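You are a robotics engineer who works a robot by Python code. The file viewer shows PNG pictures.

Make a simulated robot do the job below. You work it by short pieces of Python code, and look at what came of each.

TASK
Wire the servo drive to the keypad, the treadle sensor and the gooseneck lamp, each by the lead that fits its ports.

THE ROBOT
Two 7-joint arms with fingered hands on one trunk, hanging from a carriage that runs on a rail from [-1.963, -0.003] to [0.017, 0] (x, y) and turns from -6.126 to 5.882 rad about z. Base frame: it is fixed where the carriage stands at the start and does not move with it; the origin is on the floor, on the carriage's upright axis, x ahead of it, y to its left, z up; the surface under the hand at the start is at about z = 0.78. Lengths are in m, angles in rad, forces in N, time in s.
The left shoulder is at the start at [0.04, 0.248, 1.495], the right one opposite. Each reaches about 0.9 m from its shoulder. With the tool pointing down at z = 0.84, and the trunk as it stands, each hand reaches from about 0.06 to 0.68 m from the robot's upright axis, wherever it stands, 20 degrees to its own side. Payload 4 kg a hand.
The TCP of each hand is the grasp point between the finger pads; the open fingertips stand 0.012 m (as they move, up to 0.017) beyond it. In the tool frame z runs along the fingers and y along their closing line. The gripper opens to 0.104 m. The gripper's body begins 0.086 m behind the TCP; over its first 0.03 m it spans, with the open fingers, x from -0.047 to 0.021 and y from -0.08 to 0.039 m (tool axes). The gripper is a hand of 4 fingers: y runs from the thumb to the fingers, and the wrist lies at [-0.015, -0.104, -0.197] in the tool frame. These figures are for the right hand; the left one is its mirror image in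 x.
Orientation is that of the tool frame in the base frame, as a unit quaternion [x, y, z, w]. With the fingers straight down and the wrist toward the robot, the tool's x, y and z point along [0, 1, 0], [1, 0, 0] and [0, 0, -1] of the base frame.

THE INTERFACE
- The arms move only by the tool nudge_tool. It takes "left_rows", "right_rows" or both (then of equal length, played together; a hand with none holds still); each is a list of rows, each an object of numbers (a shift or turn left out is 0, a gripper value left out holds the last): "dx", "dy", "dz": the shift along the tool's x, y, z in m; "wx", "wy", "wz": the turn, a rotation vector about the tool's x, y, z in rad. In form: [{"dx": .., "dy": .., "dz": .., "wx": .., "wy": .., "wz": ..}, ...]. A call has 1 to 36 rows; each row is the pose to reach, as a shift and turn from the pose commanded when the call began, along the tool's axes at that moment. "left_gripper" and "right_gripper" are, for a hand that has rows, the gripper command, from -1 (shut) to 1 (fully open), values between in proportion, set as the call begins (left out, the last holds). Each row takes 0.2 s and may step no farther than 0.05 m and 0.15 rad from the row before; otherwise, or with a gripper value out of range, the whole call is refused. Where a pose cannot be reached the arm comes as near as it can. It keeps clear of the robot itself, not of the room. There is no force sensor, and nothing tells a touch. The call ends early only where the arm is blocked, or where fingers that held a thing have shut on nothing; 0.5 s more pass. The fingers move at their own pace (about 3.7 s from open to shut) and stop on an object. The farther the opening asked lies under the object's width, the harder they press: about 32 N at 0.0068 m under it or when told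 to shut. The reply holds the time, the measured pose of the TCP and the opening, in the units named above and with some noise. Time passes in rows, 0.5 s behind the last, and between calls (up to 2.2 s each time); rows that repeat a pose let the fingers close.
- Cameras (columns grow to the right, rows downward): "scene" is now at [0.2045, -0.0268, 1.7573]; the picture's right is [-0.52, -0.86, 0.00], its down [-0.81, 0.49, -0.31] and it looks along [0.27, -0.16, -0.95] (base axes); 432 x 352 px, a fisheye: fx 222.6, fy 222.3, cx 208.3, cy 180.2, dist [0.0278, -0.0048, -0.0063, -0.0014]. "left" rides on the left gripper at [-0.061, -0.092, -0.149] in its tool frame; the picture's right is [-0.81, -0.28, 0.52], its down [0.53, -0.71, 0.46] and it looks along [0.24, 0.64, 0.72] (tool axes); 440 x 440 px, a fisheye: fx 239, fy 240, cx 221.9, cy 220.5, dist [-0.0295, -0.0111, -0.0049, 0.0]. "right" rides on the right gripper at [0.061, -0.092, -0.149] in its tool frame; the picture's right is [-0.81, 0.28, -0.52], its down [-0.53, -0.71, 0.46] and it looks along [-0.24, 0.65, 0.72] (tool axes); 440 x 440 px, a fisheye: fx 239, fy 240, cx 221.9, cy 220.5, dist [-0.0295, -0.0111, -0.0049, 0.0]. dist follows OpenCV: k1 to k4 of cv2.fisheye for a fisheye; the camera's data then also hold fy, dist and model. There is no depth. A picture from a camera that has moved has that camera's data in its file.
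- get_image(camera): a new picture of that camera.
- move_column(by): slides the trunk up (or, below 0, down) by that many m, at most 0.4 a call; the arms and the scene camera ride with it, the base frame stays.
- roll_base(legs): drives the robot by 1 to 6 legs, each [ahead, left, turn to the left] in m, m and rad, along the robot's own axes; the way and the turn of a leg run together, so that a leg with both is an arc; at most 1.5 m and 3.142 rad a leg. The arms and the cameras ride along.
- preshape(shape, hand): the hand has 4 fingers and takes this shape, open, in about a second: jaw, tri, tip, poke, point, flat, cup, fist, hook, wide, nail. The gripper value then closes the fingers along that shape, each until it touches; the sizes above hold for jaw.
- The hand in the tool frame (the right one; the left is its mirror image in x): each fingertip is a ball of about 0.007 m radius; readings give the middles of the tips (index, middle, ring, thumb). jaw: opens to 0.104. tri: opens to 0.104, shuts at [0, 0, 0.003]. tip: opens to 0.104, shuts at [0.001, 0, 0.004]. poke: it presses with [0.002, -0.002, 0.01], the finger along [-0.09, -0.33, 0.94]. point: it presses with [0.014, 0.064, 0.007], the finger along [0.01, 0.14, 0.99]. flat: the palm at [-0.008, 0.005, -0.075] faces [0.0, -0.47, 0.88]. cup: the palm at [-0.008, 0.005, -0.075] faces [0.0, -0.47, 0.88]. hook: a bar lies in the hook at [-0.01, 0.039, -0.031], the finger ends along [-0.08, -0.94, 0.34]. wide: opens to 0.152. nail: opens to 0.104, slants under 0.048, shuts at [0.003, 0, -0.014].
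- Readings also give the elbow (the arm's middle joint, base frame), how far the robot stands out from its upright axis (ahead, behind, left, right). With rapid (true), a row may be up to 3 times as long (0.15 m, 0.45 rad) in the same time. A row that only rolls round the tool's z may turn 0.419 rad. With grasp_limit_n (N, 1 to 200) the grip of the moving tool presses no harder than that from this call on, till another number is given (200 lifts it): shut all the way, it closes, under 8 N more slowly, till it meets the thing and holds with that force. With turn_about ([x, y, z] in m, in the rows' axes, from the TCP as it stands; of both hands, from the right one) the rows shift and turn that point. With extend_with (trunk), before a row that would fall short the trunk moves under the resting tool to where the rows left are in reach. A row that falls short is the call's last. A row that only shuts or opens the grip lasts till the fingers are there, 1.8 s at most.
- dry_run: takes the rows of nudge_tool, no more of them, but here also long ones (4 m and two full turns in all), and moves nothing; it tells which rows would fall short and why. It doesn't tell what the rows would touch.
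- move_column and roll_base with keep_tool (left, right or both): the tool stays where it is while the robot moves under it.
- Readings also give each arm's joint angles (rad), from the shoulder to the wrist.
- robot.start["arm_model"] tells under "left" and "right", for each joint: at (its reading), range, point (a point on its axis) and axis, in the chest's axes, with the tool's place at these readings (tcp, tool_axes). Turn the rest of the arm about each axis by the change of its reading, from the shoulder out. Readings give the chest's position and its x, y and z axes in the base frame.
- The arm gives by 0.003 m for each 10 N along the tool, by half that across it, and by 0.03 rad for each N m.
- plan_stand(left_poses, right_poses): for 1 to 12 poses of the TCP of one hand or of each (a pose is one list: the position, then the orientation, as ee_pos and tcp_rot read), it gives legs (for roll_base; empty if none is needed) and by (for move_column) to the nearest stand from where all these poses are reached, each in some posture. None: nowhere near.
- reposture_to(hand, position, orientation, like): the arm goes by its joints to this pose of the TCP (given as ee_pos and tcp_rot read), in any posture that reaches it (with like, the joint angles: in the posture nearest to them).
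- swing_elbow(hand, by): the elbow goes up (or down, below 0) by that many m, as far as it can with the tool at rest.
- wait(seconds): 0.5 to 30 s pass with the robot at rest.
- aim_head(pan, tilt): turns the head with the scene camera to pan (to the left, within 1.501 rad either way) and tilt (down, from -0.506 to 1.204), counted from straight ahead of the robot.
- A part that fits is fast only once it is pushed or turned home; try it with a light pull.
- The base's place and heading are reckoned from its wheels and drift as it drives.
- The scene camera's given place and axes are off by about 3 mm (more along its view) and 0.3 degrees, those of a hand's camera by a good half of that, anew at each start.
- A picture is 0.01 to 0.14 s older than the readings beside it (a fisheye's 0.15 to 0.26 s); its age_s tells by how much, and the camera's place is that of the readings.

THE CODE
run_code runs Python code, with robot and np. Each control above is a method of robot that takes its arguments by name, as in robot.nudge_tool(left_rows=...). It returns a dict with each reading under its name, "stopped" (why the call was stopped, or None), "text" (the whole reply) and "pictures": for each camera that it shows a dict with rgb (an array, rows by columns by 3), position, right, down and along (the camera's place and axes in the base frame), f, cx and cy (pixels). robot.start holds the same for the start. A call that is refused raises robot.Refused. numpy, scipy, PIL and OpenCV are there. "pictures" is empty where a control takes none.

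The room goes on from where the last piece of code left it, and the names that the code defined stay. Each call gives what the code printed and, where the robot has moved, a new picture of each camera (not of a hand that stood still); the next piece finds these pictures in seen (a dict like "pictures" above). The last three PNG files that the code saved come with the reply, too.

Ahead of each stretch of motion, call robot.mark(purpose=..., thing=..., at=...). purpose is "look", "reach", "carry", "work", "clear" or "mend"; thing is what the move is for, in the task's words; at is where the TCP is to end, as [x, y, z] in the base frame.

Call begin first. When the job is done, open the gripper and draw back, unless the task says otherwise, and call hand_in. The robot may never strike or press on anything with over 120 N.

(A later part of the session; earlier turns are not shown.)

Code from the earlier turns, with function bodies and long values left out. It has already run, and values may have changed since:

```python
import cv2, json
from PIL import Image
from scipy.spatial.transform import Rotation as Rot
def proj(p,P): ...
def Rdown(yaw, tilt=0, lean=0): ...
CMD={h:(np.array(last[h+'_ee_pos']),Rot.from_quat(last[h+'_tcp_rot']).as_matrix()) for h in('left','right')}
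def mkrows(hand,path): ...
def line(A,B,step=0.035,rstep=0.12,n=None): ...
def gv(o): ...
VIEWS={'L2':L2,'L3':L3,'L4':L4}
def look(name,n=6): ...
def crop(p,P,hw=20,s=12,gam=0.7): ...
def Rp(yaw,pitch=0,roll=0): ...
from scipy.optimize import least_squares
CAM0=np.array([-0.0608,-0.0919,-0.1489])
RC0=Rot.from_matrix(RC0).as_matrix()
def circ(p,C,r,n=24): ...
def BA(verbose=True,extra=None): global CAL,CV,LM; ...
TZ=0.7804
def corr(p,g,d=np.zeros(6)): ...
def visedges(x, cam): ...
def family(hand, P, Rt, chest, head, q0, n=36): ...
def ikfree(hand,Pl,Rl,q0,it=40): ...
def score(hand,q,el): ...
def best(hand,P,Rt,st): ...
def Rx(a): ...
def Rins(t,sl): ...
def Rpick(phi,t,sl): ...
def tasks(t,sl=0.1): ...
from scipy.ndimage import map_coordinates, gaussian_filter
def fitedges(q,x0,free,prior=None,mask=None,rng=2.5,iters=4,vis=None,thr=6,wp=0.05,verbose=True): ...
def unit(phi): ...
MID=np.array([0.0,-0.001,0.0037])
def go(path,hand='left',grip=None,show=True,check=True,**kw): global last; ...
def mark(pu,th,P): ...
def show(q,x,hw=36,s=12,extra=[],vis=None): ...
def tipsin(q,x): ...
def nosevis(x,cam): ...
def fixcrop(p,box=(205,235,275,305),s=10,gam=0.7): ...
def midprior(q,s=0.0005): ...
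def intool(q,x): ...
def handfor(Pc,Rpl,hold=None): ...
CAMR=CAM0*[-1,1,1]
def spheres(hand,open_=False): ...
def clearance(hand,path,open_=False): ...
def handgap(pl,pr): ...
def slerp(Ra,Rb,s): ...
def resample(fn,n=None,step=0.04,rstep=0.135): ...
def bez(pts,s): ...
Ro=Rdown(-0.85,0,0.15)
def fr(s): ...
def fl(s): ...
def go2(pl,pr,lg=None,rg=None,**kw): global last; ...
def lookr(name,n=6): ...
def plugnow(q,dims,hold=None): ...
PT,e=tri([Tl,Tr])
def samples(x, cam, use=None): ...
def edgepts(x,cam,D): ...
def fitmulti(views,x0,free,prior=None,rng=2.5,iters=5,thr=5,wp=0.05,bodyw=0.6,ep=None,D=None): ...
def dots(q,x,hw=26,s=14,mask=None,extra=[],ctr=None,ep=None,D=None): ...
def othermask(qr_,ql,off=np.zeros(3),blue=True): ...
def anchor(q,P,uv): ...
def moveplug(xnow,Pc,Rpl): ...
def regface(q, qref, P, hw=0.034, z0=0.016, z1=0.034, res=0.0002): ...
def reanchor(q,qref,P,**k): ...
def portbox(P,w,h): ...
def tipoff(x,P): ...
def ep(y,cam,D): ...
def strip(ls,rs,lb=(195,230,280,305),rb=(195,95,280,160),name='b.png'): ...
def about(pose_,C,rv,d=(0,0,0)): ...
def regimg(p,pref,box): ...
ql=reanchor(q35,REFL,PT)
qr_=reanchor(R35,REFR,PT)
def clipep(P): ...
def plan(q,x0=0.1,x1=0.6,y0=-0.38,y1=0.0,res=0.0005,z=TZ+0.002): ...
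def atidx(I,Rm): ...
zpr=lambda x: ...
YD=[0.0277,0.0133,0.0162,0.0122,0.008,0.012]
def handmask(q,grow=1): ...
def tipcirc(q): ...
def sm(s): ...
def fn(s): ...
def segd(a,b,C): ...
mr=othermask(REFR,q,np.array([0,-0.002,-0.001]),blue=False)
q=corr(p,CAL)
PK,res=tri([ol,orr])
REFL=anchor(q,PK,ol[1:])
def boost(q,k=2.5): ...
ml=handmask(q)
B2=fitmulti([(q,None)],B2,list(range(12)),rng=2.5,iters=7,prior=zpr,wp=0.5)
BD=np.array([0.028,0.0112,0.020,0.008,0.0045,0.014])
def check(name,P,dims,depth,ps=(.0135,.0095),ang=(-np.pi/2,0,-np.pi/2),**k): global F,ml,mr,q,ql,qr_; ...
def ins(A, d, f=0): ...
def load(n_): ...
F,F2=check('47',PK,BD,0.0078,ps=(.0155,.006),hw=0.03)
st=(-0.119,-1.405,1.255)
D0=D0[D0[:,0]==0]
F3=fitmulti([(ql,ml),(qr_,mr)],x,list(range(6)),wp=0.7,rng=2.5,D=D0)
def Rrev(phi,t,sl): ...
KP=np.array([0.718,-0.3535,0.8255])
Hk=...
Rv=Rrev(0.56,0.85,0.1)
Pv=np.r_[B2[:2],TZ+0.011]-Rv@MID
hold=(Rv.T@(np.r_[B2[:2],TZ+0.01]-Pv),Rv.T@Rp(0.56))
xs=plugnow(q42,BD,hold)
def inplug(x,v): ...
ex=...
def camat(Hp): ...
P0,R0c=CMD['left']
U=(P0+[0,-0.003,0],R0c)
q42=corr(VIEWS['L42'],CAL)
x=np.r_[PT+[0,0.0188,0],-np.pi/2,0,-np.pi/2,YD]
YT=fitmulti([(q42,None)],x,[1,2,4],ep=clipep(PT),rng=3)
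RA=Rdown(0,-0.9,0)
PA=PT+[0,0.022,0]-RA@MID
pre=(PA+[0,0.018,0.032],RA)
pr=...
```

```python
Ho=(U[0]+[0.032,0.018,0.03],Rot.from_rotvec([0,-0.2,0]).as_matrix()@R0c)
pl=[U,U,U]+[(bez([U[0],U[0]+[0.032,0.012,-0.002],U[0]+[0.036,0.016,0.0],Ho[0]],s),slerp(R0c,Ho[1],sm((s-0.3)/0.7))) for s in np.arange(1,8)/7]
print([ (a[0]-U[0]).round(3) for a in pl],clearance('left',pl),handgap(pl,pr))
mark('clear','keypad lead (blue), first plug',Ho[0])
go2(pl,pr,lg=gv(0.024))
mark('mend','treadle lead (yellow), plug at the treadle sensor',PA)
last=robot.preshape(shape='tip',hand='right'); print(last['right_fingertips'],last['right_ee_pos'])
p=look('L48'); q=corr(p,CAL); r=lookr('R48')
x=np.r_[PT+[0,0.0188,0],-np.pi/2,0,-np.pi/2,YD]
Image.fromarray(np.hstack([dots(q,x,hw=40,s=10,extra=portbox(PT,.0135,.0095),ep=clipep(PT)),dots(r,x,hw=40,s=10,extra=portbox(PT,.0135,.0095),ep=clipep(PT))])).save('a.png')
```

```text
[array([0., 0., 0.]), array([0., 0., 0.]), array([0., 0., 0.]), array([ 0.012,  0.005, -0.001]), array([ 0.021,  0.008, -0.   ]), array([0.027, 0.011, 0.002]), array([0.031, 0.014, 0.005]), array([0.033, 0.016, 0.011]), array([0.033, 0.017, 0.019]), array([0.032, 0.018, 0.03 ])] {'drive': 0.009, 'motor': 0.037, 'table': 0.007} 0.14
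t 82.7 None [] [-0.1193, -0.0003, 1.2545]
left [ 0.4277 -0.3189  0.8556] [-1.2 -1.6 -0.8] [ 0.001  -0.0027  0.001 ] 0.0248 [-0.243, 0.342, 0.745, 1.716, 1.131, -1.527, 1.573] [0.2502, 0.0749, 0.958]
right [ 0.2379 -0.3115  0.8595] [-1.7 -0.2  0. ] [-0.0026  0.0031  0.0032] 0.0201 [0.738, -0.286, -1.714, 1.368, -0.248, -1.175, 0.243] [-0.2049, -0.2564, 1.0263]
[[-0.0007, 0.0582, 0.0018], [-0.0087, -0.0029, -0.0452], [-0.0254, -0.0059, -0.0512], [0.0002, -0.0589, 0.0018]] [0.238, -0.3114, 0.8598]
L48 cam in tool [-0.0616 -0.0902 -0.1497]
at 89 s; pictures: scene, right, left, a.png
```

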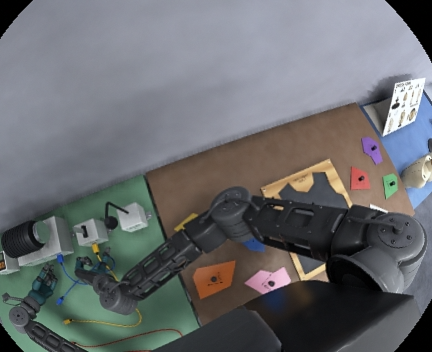

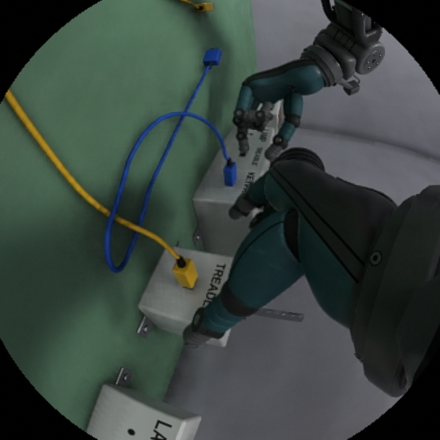

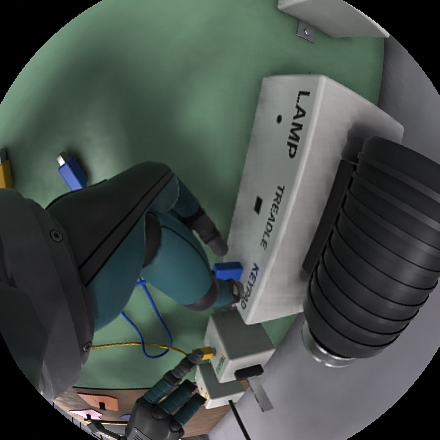

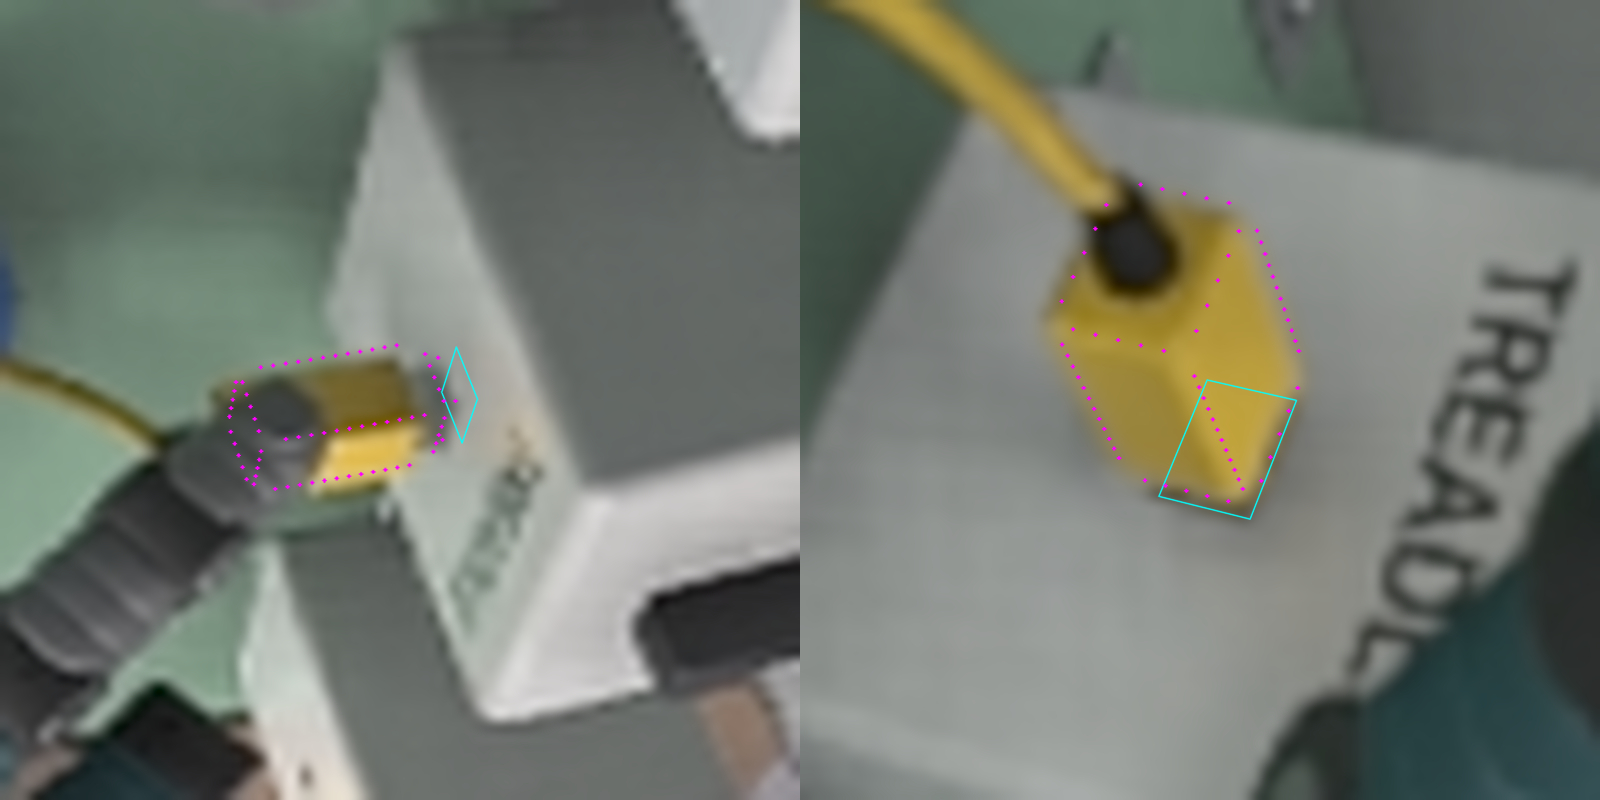

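```python
YR=fitmulti([(r,None)],np.r_[x[:3]+[-0.001,0,-0.001],x[3:]],list(range(6)),ep=clipep(PT),rng=3,wp=0.7,iters=7)
PA=np.array([YR[0],YR[1]+0.004,YR[2]-0.0005])-RA@MID
dP=PA-np.array(last['right_ee_pos']); print(PA,dP,RA.T@(r['position']-r['ee']))
PA=PA-0.5*(np.array(last['right_ee_pos'])-CMD['right'][0])
mark('mend','treadle lead (yellow), plug at the treadle sensor',PA)
go(line(CMD['right'],(PA,RA),n=5)+[(PA,RA)],hand='right',grip=gv(0.027))
p=look('L49'); q=corr(p,CAL); r=lookr('R49')
def rtips():
    P=np.array(last['right_ee_pos']); Rm=Rot.from_quat(last['right_tcp_rot']).as_matrix(); return [P+Rm@np.array(last['right_fingertips'][i]) for i in(0,3)]
print(np.array(rtips())-YR[:3])
Image.fromarray(np.hstack([crop(q,YR[:3],28,14),dots(r,YR,hw=49,s=8,ep=clipep(PT),extra=sum((circ(r,c,0.007) for c in rtips()),[]))])).save('a.png')
```

```text
n [65] cost 19.2 [ 0.2391 -0.3374  0.8237 -1.6098 -0.0367 -1.4978  0.0277  0.0133  0.0162
  0.0122  0.008   0.012 ] sd [0.0005 0.0009 0.0004 0.0141 0.0116 0.0135]
[ 0.2401 -0.3305  0.8255] [ 0.0021 -0.0191 -0.0343] [ 0.0619 -0.0921 -0.149 ]
t 92.1 stopped None pos [ 0.2427 -0.3308  0.826 ] err mm [ 1.8 -0.3  0.7] rot err [0.0018 0.0038 0.0013] open 0.0254 
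 q [0.67, -0.288, -1.676, 1.248, -0.321, -1.058, 0.239] elbow [-0.2069, -0.2419, 1.0172] chest [-0.1193, -0.0003, 1.2548] tips [0.0013, 0.0121, 0.0015] [0.0003, -0.0171, 0.0014]
L49 cam in tool [-0.0616 -0.0902 -0.1497]
[[ 0.0157  0.0062  0.0003]
 [-0.0135  0.0057  0.0013]]
at 92 s; pictures: scene, right, a.png
```

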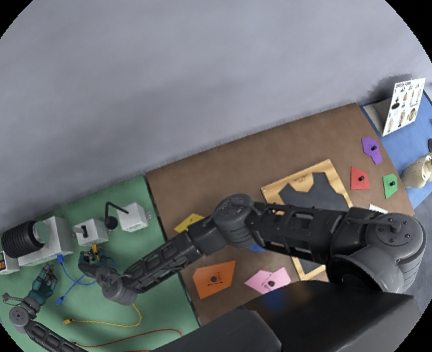

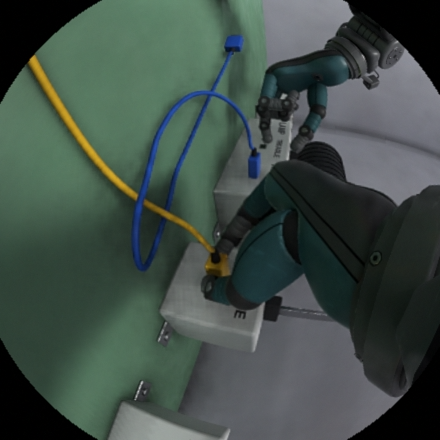

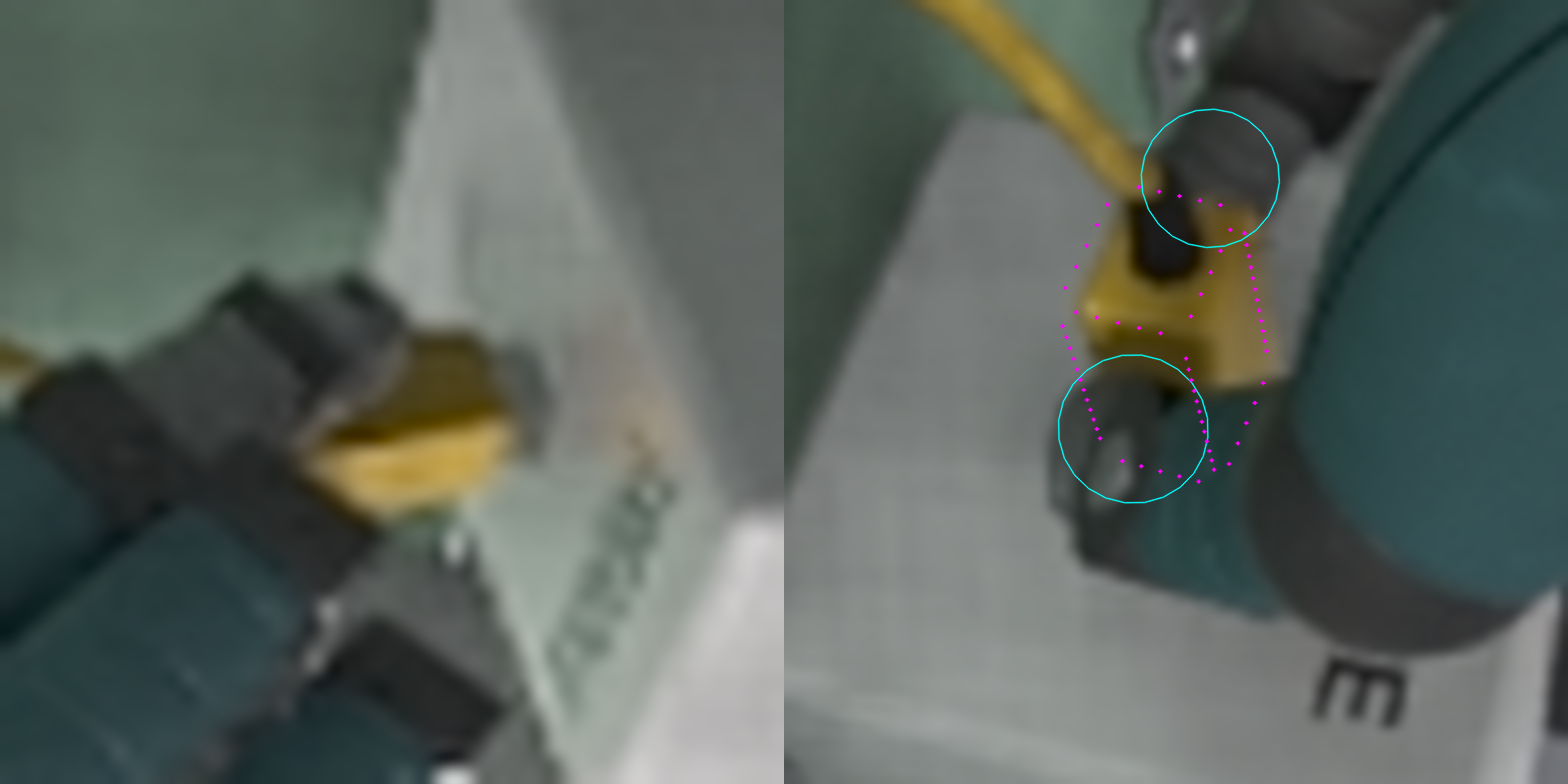

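```python
def rmask(r):
    m=np.zeros((440,440),np.uint8); im=np.asarray(r['rgb'],np.float32)
    cv2.fillConvexPoly(m,np.round(proj(r,np.array([e[0] for e in circ(r,rtips()[1],0.0075)]))).astype(np.int32),1)
    teal=(im[...,2]>im[...,0]*1.2)&(im[...,1]>im[...,0]*1.15)&(im[...,2]>im[...,1]*0.95)&(im[...,2]<im[...,1]*1.3)
    return cv2.dilate(m|teal.astype(np.uint8),np.ones((3,3),np.uint8))
x=YR.copy(); x[2]+=0.0015
Y49=fitmulti([(r,rmask(r))],x,[0,1,2],ep=clipep(PT),rng=3,wp=0.5,iters=7)
Y49=fitmulti([(r,rmask(r))],Y49,list(range(6)),ep=clipep(PT),rng=2,wp=0.7,iters=7)
print(np.array(rtips())-Y49[:3]); print(last['text'])
Image.fromarray(np.hstack([crop(r,YR[:3],40,10,0.5),dots(r,Y49,hw=40,s=10,ctr=YR[:3],mask=rmask(r),ep=clipep(PT),extra=sum((circ(r,c,0.007) for c in rtips()),[]))])).save('a.png')
Image.fromarray(np.hstack([fixcrop(VIEWS[n_],(180,200,270,320),6,0.5) for n_ in('R47','R49')])).save('b.png')
```

```text
n [32] cost 9.4 [ 0.2393 -0.3374  0.8254 -1.6098 -0.0367 -1.4978  0.0277  0.0133  0.0162
  0.0122  0.008   0.012 ] sd [0.0008 0.0013 0.0004]
n [33] cost 10.6 [ 0.2392 -0.3379  0.8264 -1.6294 -0.1409 -1.5619  0.0277  0.0133  0.0162
  0.0122  0.008   0.012 ] sd [0.0008 0.0011 0.0004 0.0273 0.0225 0.0197]
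[[ 0.0156  0.0068 -0.0024]
 [-0.0136  0.0062 -0.0014]]
t: 92.1
left_ee_pos: [0.4277, -0.3189, 0.8553]
left_tcp_rot: [0.34, 0.697, -0.613, -0.15]
left_opening: 0.0248
left_shape: tip
left_fingertips: [[-0.0004, 0.0191, 0.0046], [0.0085, -0.004, -0.0467], [0.0248, -0.0073, -0.0558], [-0.0002, -0.0204, 0.0027]]
left_joint angles: [-0.243, 0.342, 0.744, 1.714, 1.131, -1.525, 1.571]
left_elbow: [0.2516, 0.0737, 0.9572]
right_ee_pos: [0.2427, -0.3308, 0.826]
right_tcp_rot: [0.636, 0.638, -0.308, 0.306]
right_opening: 0.0254
right_shape: tip
right_fingertips: [[0.0013, 0.0121, 0.0015], [-0.0081, -0.0034, -0.0493], [-0.0246, -0.0071, -0.0566], [0.0003, -0.0171, 0.0014]]
right_joint angles: [0.67, -0.288, -1.676, 1.248, -0.321, -1.058, 0.239]
right_elbow: [-0.2069, -0.2419, 1.0172]
right joints allow a turn about the tool's z of: [0.0, -0.698]
trunk travel left (down, up): [-0.377, 0.386]
robot x, y, heading: [-0.1193, 0.0007, -1.405]
stands out: [0.42, 0.094, 0.659, 0.318]
chest position: [-0.1193, -0.0003, 1.2548]
chest axes: [[0.1667, -0.986, 0.0], [0.986, 0.1667, -0.0001], [0.0001, 0.0, 1.0]]
head pan, tilt: [-0.543, 1.251]
at 92 s; pictures: a.png, b.png
```

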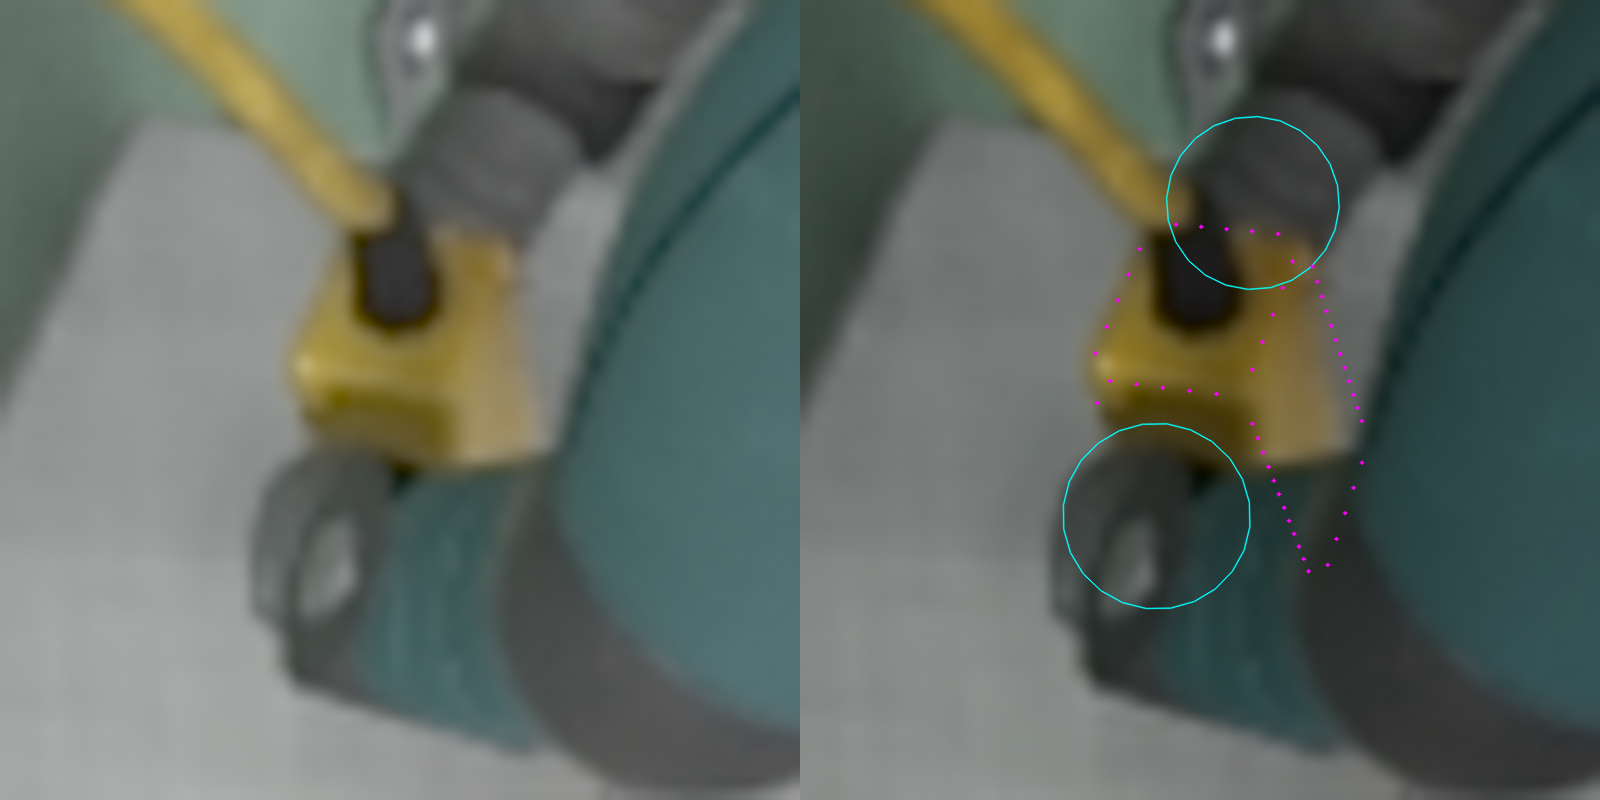

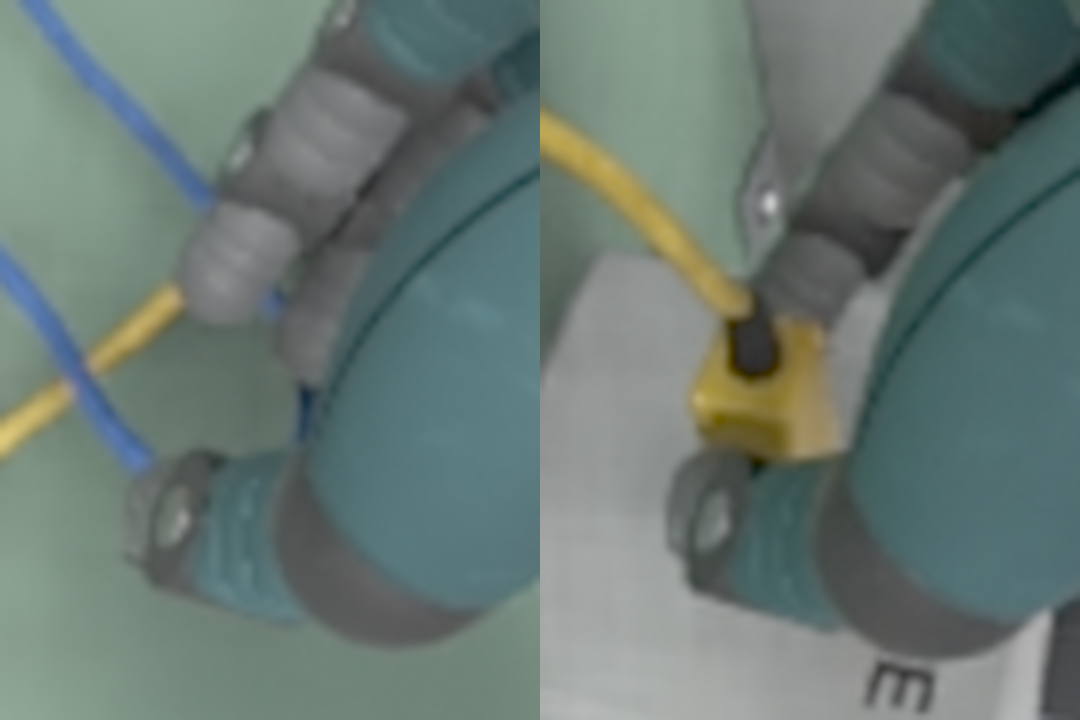

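```python
PA=CMD['right'][0]+[-0.002,0,0.0005]
go([(PA,RA)]*2,hand='right',grip=-1,grasp_limit_n=14)
def rcheck(n_,x):
    global p,q,r
    p=look('L'+n_); q=corr(p,CAL); r=lookr('R'+n_)
    Y=fitmulti([(r,rmask(r))],x,[0,1,2],ep=clipep(PT),rng=3,wp=0.7,iters=7)
    Y=fitmulti([(r,rmask(r))],Y,list(range(6)),ep=clipep(PT),rng=2,wp=1,iters=7)
    print('tips-plug',((np.array(rtips())-Y[:3])*1000).round(1).tolist(),'cam lag',((r['position']-CMD['right'][0]-CMD['right'][1]@CAMR)*1000).round(1))
    Image.fromarray(np.hstack([fixcrop(p,(180,325,236,381),14),dots(r,Y,hw=49,s=8,ctr=Y[:3],mask=rmask(r),ep=clipep(PT),extra=sum((circ(r,c,0.007) for c in rtips()),[]))])).save('a.png')
    return Y
x=Y49.copy(); x[3:6]=[-np.pi/2,-0.04,-np.pi/2]; x[2]-=0.0007
Y50=rcheck('50',x)
```

```text
t 93.3 stopped None pos [ 0.2393 -0.3306  0.8255] err mm [ 0.4 -0.1 -0.3] rot err [0.0018 0.0038 0.0013] open 0.0128 
 q [0.648, -0.278, -1.653, 1.262, -0.339, -1.054, 0.215] elbow [-0.2095, -0.241, 1.0097] chest [-0.1192, -0.0003, 1.2542] tips [0.0004, 0.0119, 0.005] [0.0, -0.0139, 0.0027]
L50 cam in tool [-0.0616 -0.0902 -0.1497]
n [41] cost 9.0 [ 0.2411 -0.3376  0.8241 -1.5708 -0.04   -1.5708  0.0277  0.0133  0.0162
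  0.0122  0.008   0.012 ] sd [0.0006 0.001  0.0003]
n [39] cost 8.5 [ 0.2412 -0.3378  0.8246 -1.5787 -0.0871 -1.543   0.0277  0.0133  0.0162
  0.0122  0.008   0.012 ] sd [0.0006 0.0008 0.0003 0.0249 0.02   0.0202]
tips-plug [[9.9, 3.6, -2.6], [-15.9, 5.1, -0.7]] cam lag [-0.5  0.   0.1]
at 93 s; pictures: scene, right, a.png
```

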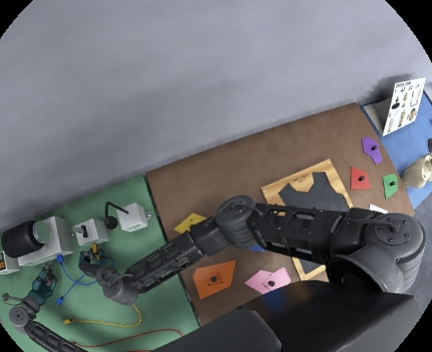

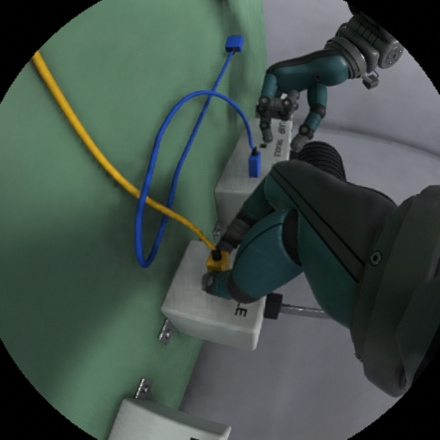

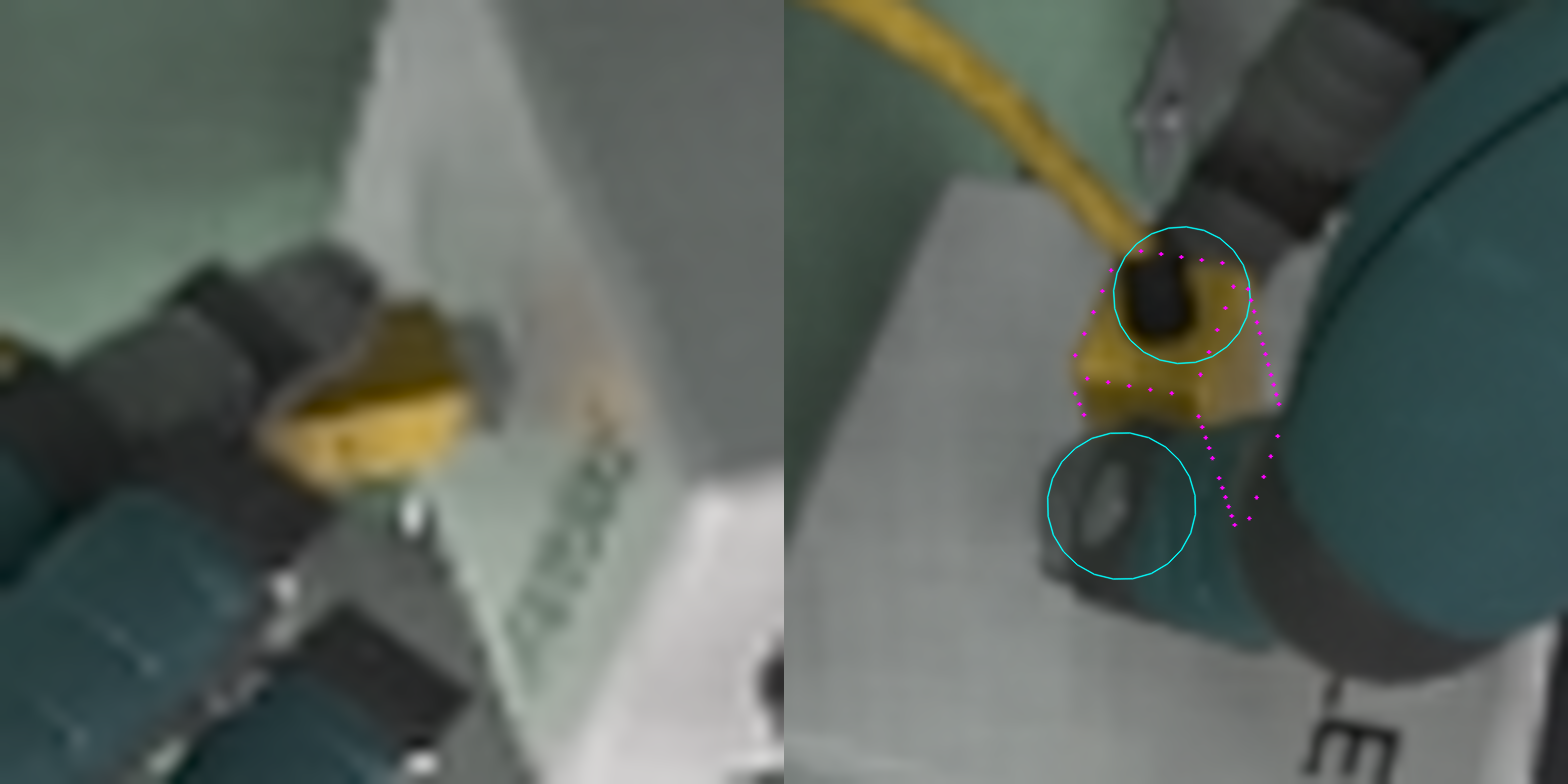

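```python
A0=CMD['right']; CA=A0[0]+A0[1]@MID
def rpush(d,f,tl=0): return about(A0,CA,[-tl,0,0.035*f],[-0.0015*f,-d,0])
print((rpush(0,0,0.1)[1]@[0,0,1]))
mark('work','treadle lead (yellow), plug into the treadle sensor',rpush(0.013,1)[0])
go([rpush(0.004,0.35),rpush(0.008,0.7),rpush(0.011,1,0.03),rpush(0.013,1,0.06)],hand='right',grip=-1,grasp_limit_n=22)
Y51=rcheck('51',Y50)
```

```text
[ 0.     -0.8415 -0.5403]
t 94.6 stopped None pos [ 0.2385 -0.334   0.8249] err mm [ 1.2  9.3 -0.7] rot err [ 0.0094 -0.0034  0.0062] open 0.0121 
 q [0.609, -0.255, -1.625, 1.265, -0.421, -1.002, 0.168] elbow [-0.2194, -0.2321, 1.0027] chest [-0.1193, 0.0014, 1.2547] tips [0.0011, 0.0125, 0.0023] [0.0024, -0.0131, 0.0022]
L51 cam in tool [-0.061  -0.09   -0.1482]
n [31] cost 6.0 [ 0.2413 -0.3378  0.8242 -1.5787 -0.0871 -1.543   0.0277  0.0133  0.0162
  0.0122  0.008   0.012 ] sd [0.0007 0.001  0.0003]
n [29] cost 4.5 [ 0.2412 -0.3377  0.8241 -1.5791 -0.0647 -1.5053  0.0277  0.0133  0.0162
  0.0122  0.008   0.012 ] sd [0.0006 0.0008 0.0003 0.0281 0.0218 0.0272]
tips-plug [[9.8, 3.0, -1.4], [-15.8, 2.8, -2.4]] cam lag [-1.1 10.   1.5]
at 95 s; pictures: scene, right, a.png
```

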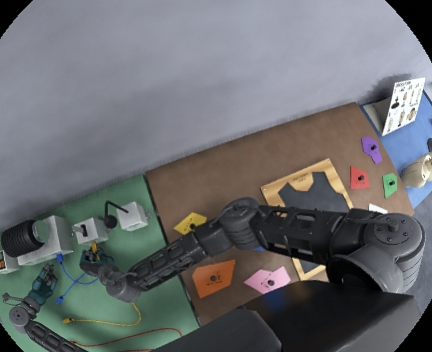

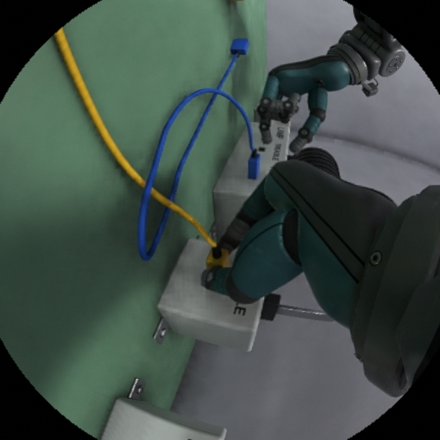

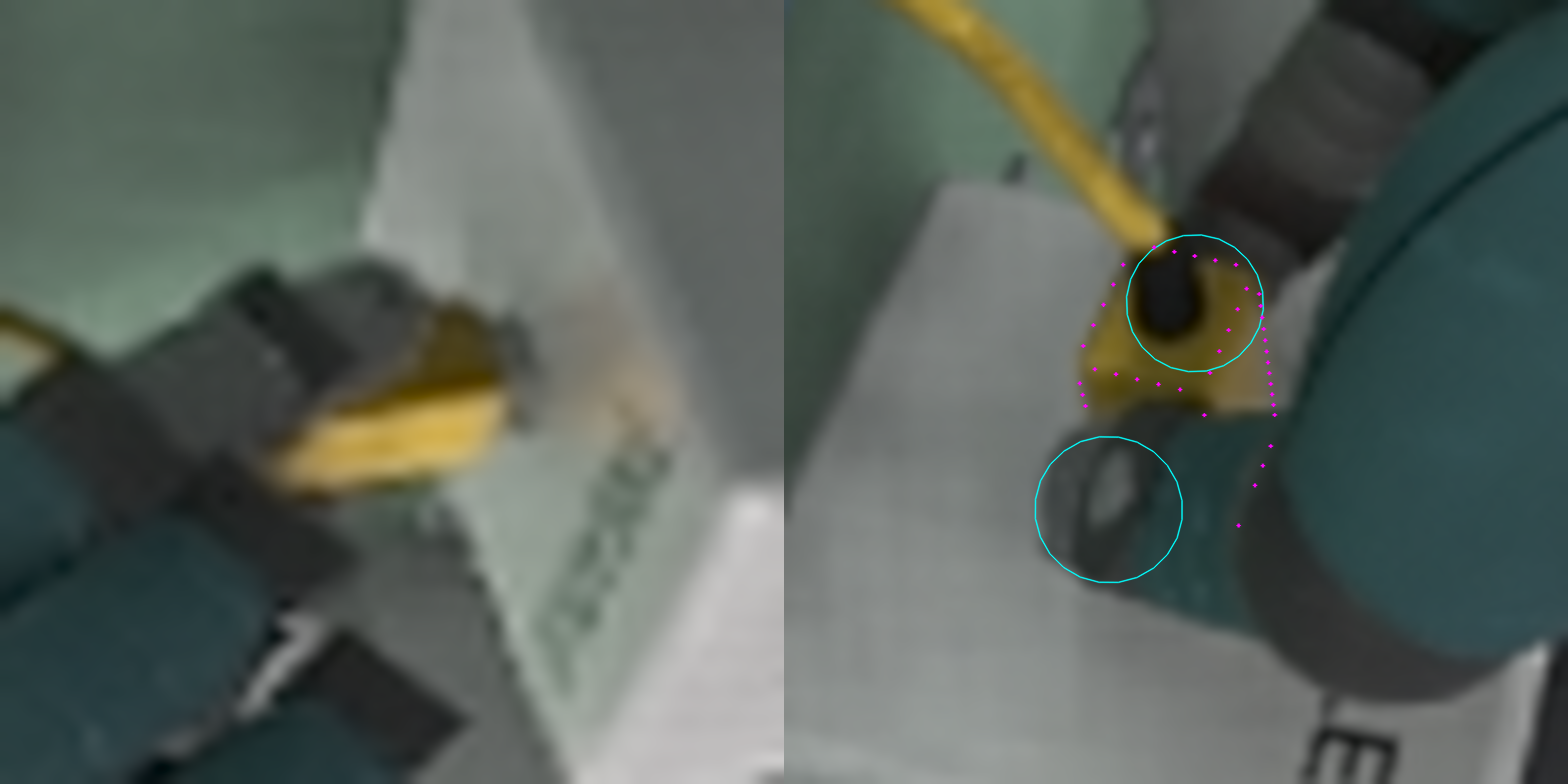

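```python
go([rpush(0.015,1.1,0.09),rpush(0.017,1.2,0.12),rpush(0.019,1.3,0.15)],hand='right',grip=-1,grasp_limit_n=24)
Y52=rcheck('52',Y51)
Image.fromarray(np.hstack([fixcrop(VIEWS[n_],(180,325,236,381),9) for n_ in('L50','L51','L52')])).save('b.png')
```

```text
t 95.5 stopped None pos [ 0.2384 -0.3352  0.8256] err mm [ 1.6 13.9  0.3] rot err [ 0.0139 -0.0035  0.0104] open 0.0122 
 q [0.609, -0.255, -1.662, 1.244, -0.513, -0.998, 0.197] elbow [-0.218, -0.2321, 0.9996] chest [-0.1195, 0.0033, 1.2545] tips [0.0011, 0.0119, 0.0037] [0.0018, -0.0127, 0.0018]
L52 cam in tool [-0.0632 -0.0898 -0.1488]
n [26] cost 3.0 [ 0.242  -0.3383  0.8237 -1.5791 -0.0647 -1.5053  0.0277  0.0133  0.0162
  0.0122  0.008   0.012 ] sd [0.0008 0.001  0.0002]
n [34] cost 7.9 [ 0.2417 -0.3378  0.8237 -1.5627 -0.0275 -1.5262  0.0277  0.0133  0.0162
  0.0122  0.008   0.012 ] sd [0.0006 0.0008 0.0002 0.0354 0.0163 0.0221]
tips-plug [[8.7, 0.6, -0.9], [-16.0, 1.2, -0.6]] cam lag [-1.  14.6  1.7]
at 96 s; pictures: scene, right, a.png, b.png
```

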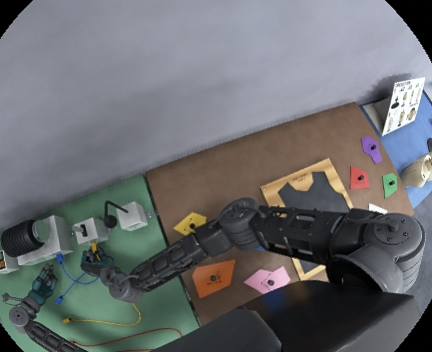

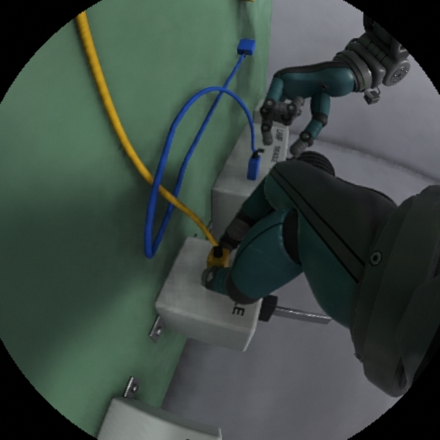

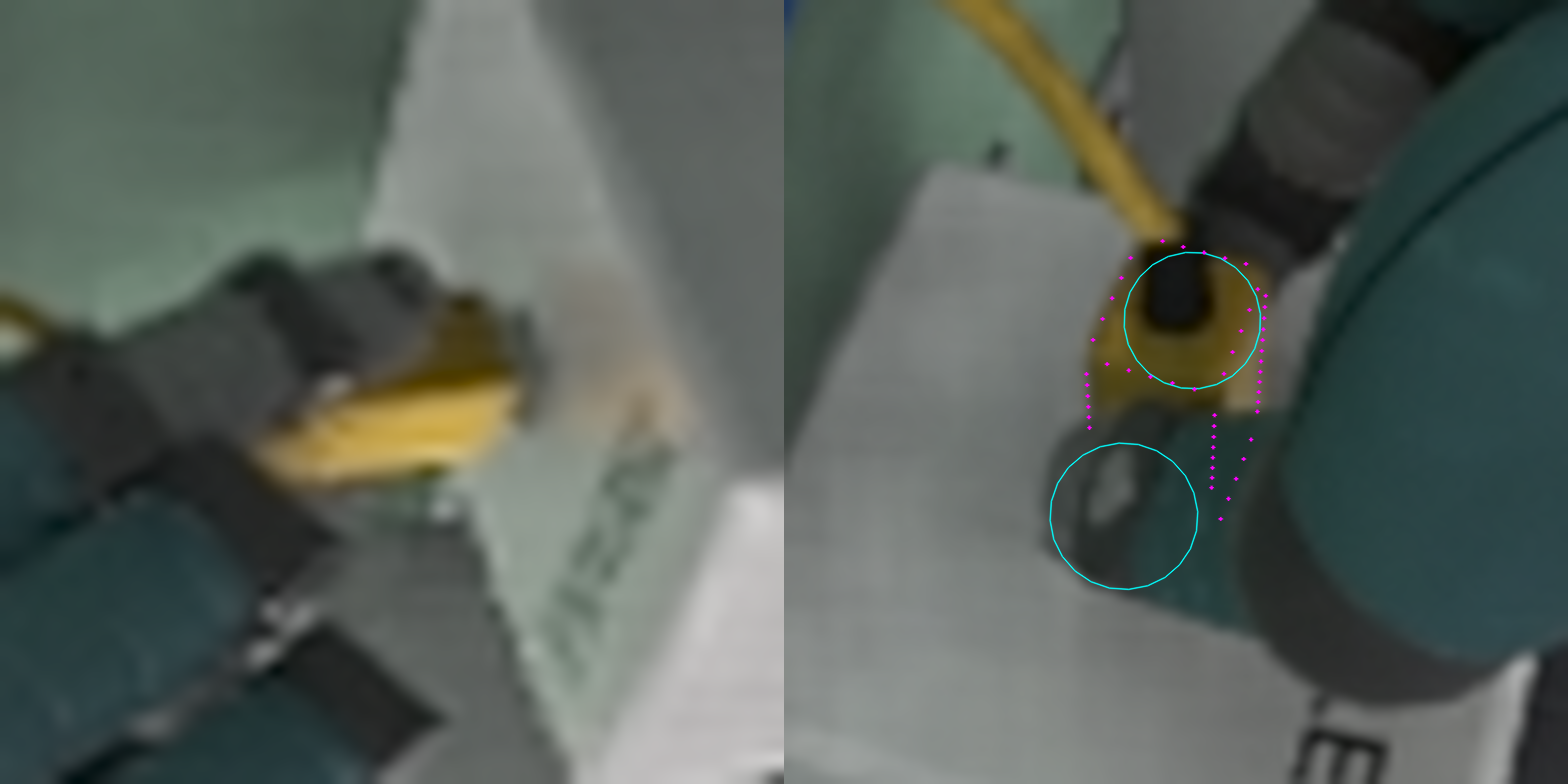

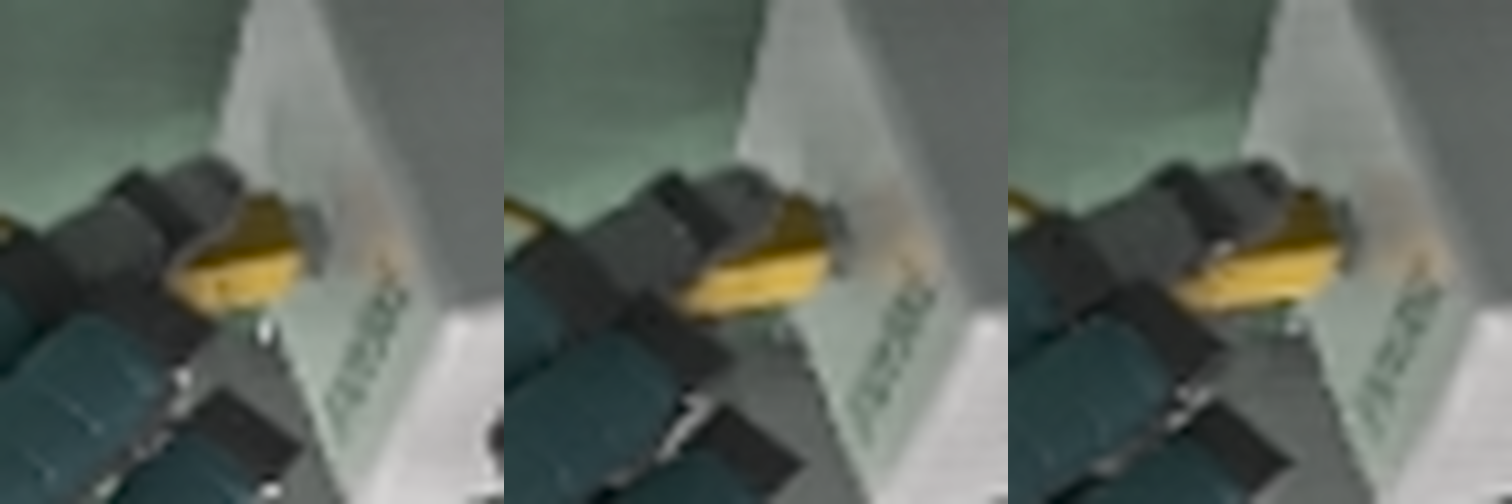

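```python
def align(a,b,box):
    A_=np.asarray(a['rgb'],np.float32).mean(2); B_=np.asarray(b['rgb'],np.float32).mean(2)
    ys,xs=np.mgrid[box[1]:box[3],box[0]:box[2]]
    def f(v):
        s=map_coordinates(B_,[ys+v[1],xs+v[0]],order=3); return (s*v[2]-A_[ys,xs]).ravel()
    return least_squares(f,[0,0,1],loss='soft_l1',f_scale=3).x
ims=[]
for n_ in('L48','L50','L51','L52'):
    v=align(VIEWS['L48'],VIEWS[n_],(222,318,280,385)); print(n_,v)
    im=np.asarray(VIEWS[n_]['rgb'],np.float32)*v[2]
    ys,xs=np.mgrid[340:368:1/14,198:226:1/14]
    c=np.stack([map_coordinates(im[...,k],[ys+v[1],xs+v[0]],order=3) for k in range(3)],-1)
    yel=c[...,0]-c[...,2]
    print([round(float(xs[0,np.max(np.where(yel[j]>0.5*yel[j,100:260].max())[0])]),2) for j in(140,170,200,225,250)])
    c=(np.clip(c/255,0,1)**.7*255).astype(np.uint8); c[::8,252]=[255,0,0]; ims.append(c)
Image.fromarray(np.hstack(ims)).save('a.png')
Image.fromarray(np.hstack([fixcrop(VIEWS[n_],(195,235,240,290),11,0.45) for n_ in('R50','R51','R52')])).save('b.png')
```

```text
L48 [0. 0. 1.]
[211.43, 212.57, 212.36, 211.71, 210.5]
L50 [ 0.0051 -0.0227  0.9991]
[222.29, 212.93, 212.5, 211.79, 210.79]
L51 [ 2.3228 -0.0238  1.0337]
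[223.07, 223.07, 212.64, 211.86, 210.5]
L52 [ 2.46   -0.1885  1.0267]
[223.36, 213.71, 213.07, 212.07, 210.57]
at 96 s; pictures: a.png, b.png
```

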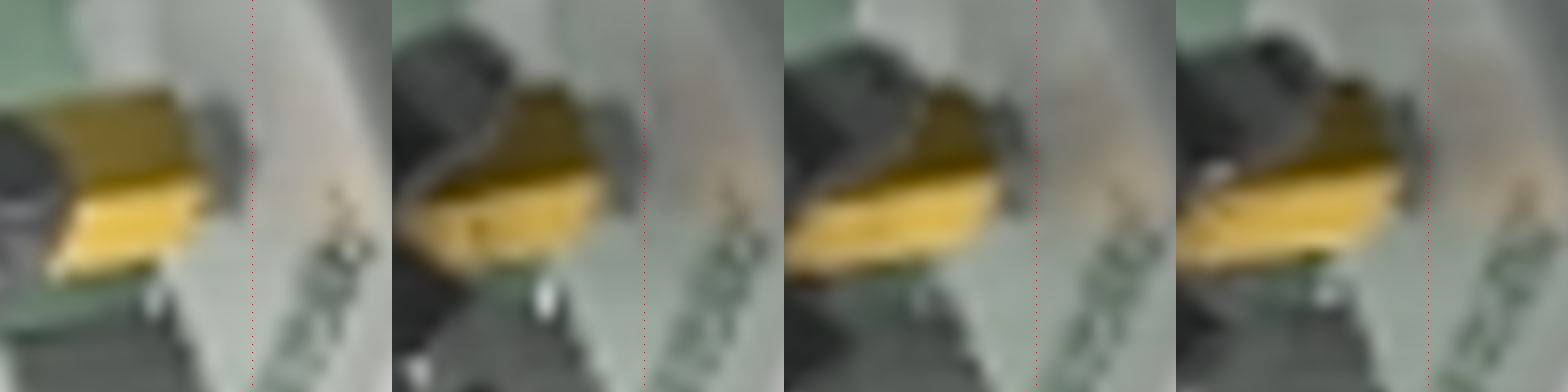

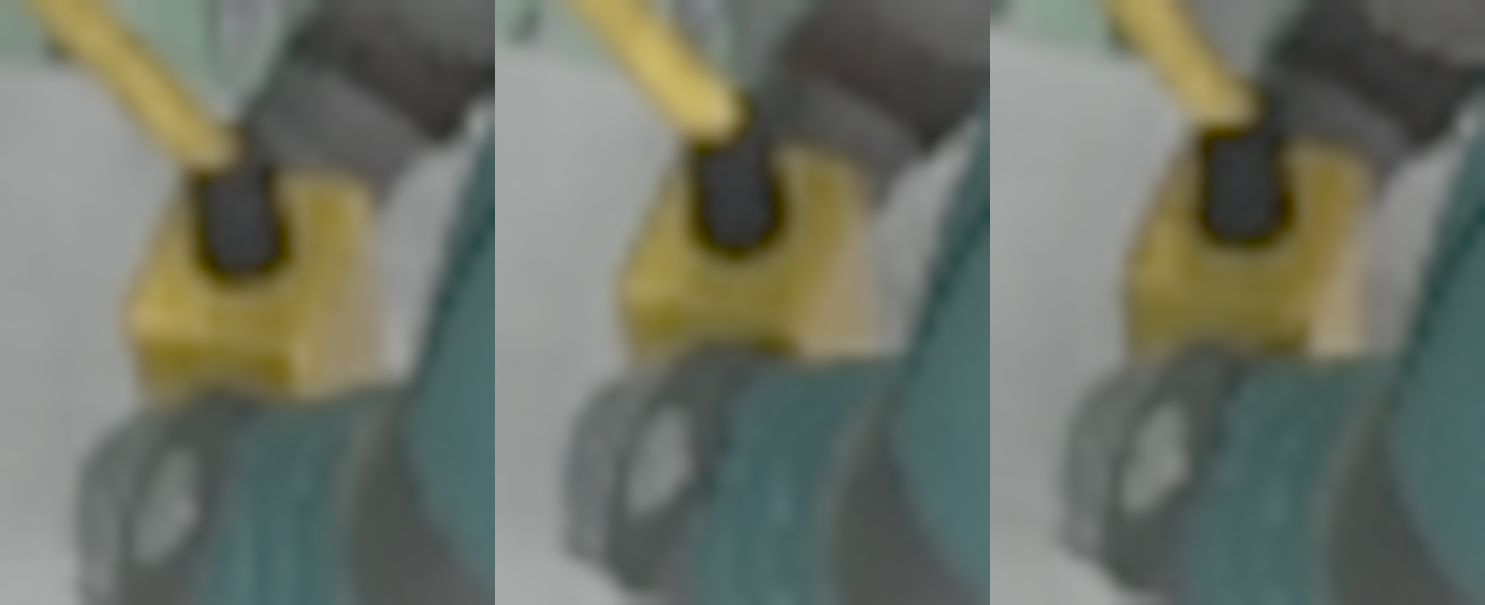

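```python
print(last['text'])
q48=corr(VIEWS['L48'],CAL)
def ymask(v):
    im=np.asarray(v['rgb'],np.float32); y=((im[...,0]>im[...,2]*1.6)&(im[...,0]>im[...,1]*1.02)).astype(np.uint8)
    return y
x0=np.r_[PT+[0,0.0188,0],-np.pi/2,0,-np.pi/2,YD]
ims=[]
for n_ in('48','50','51','52'):
    v=corr(VIEWS['L'+n_],CAL); sh=align(VIEWS['L48'],VIEWS['L'+n_],(222,318,280,385))
    v=anchor(v,PT,np.array([214.0,351.6])+sh[:2])
    m=np.zeros((440,440),np.uint8)
    poly={'48':[(180,340),(202,340),(203,353),(199,366),(180,366)],'50':[(180,340),(208,340),(206,350),(198,356),(200,366),(180,366)],'51':[(180,340),(211,340),(209,351),(199,356),(200,366),(180,366)],'52':[(180,340),(212,340),(209,351),(199,356),(200,366),(180,366)]}[n_]
    cv2.fillPoly(m,[np.array(poly,np.int32)],1)
    Y=fitmulti([(v,m)],x0,[1,2,4],ep=clipep(PT),rng=2,wp=0.1,iters=7); print(n_,tipoff(Y,PT),Y[4])
    ims.append(dots(v,Y,hw=16,s=12,mask=m,ctr=PT+[0,0.014,0],extra=portbox(PT,.0135,.0095),ep=clipep(PT)))
Image.fromarray(np.hstack(ims)).save('a.png')
```

```text
t: 95.5
left_ee_pos: [0.4278, -0.3145, 0.8557]
left_tcp_rot: [0.339, 0.698, -0.613, -0.151]
left_opening: 0.0248
left_shape: tip
left_fingertips: [[-0.0004, 0.0191, 0.0046], [0.0085, -0.004, -0.0467], [0.0248, -0.0073, -0.0558], [-0.0002, -0.0204, 0.0027]]
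left_joint angles: [-0.243, 0.342, 0.745, 1.714, 1.131, -1.527, 1.571]
left_elbow: [0.2509, 0.0724, 0.9604]
right_ee_pos: [0.2384, -0.3352, 0.8256]
right_tcp_rot: [0.597, 0.631, -0.34, 0.36]
right_opening: 0.0122
right_shape: tip
right_fingertips: [[0.0011, 0.0119, 0.0037], [-0.0077, -0.0033, -0.0595], [-0.0253, -0.0045, -0.066], [0.0018, -0.0127, 0.0018]]
right_joint angles: [0.609, -0.255, -1.662, 1.244, -0.513, -0.998, 0.197]
right_elbow: [-0.218, -0.2321, 0.9996]
right joints allow a turn about the tool's z of: [0.0, -0.698]
trunk travel left (down, up): [-0.377, 0.386]
robot x, y, heading: [-0.1193, 0.0007, -1.405]
stands out: [0.416, 0.094, 0.66, 0.317]
chest position: [-0.1195, 0.0033, 1.2545]
chest axes: [[0.1669, -0.986, -0.0029], [0.986, 0.1669, 0.0], [0.0004, -0.0029, 1.0]]
head pan, tilt: [-0.543, 1.251]
n [31] cost 2.5 [ 0.2386 -0.3355  0.8248 -1.5708  0.0094 -1.5708  0.0277  0.0133  0.0162
  0.0122  0.008   0.012 ] sd [0.0003 0.0003 0.0307]
48 [ 0.   -7.28 -0.64] 0.009376776003181672
n [29] cost 3.8 [ 0.2386 -0.336   0.8241 -1.5708 -0.0294 -1.5708  0.0277  0.0133  0.0162
  0.0122  0.008   0.012 ] sd [0.0003 0.0003 0.0298]
50 [ 0.   -7.82 -0.27] -0.02943714909720471
n [32] cost 3.0 [ 0.2386 -0.3369  0.8239 -1.5708 -0.0484 -1.5708  0.0277  0.0133  0.0162
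  0.0122  0.008   0.012 ] sd [0.0003 0.0002 0.0235]
51 [ 0.   -8.73 -0.03] -0.04836597491668129
n [30] cost 3.0 [ 0.2386 -0.3379  0.8232 -1.5708 -0.0539 -1.5708  0.0277  0.0133  0.0162
  0.0122  0.008   0.012 ] sd [0.0003 0.0002 0.0348]
52 [ 0.   -9.66 -0.52] -0.05385903128659911
at 96 s; pictures: a.png
```

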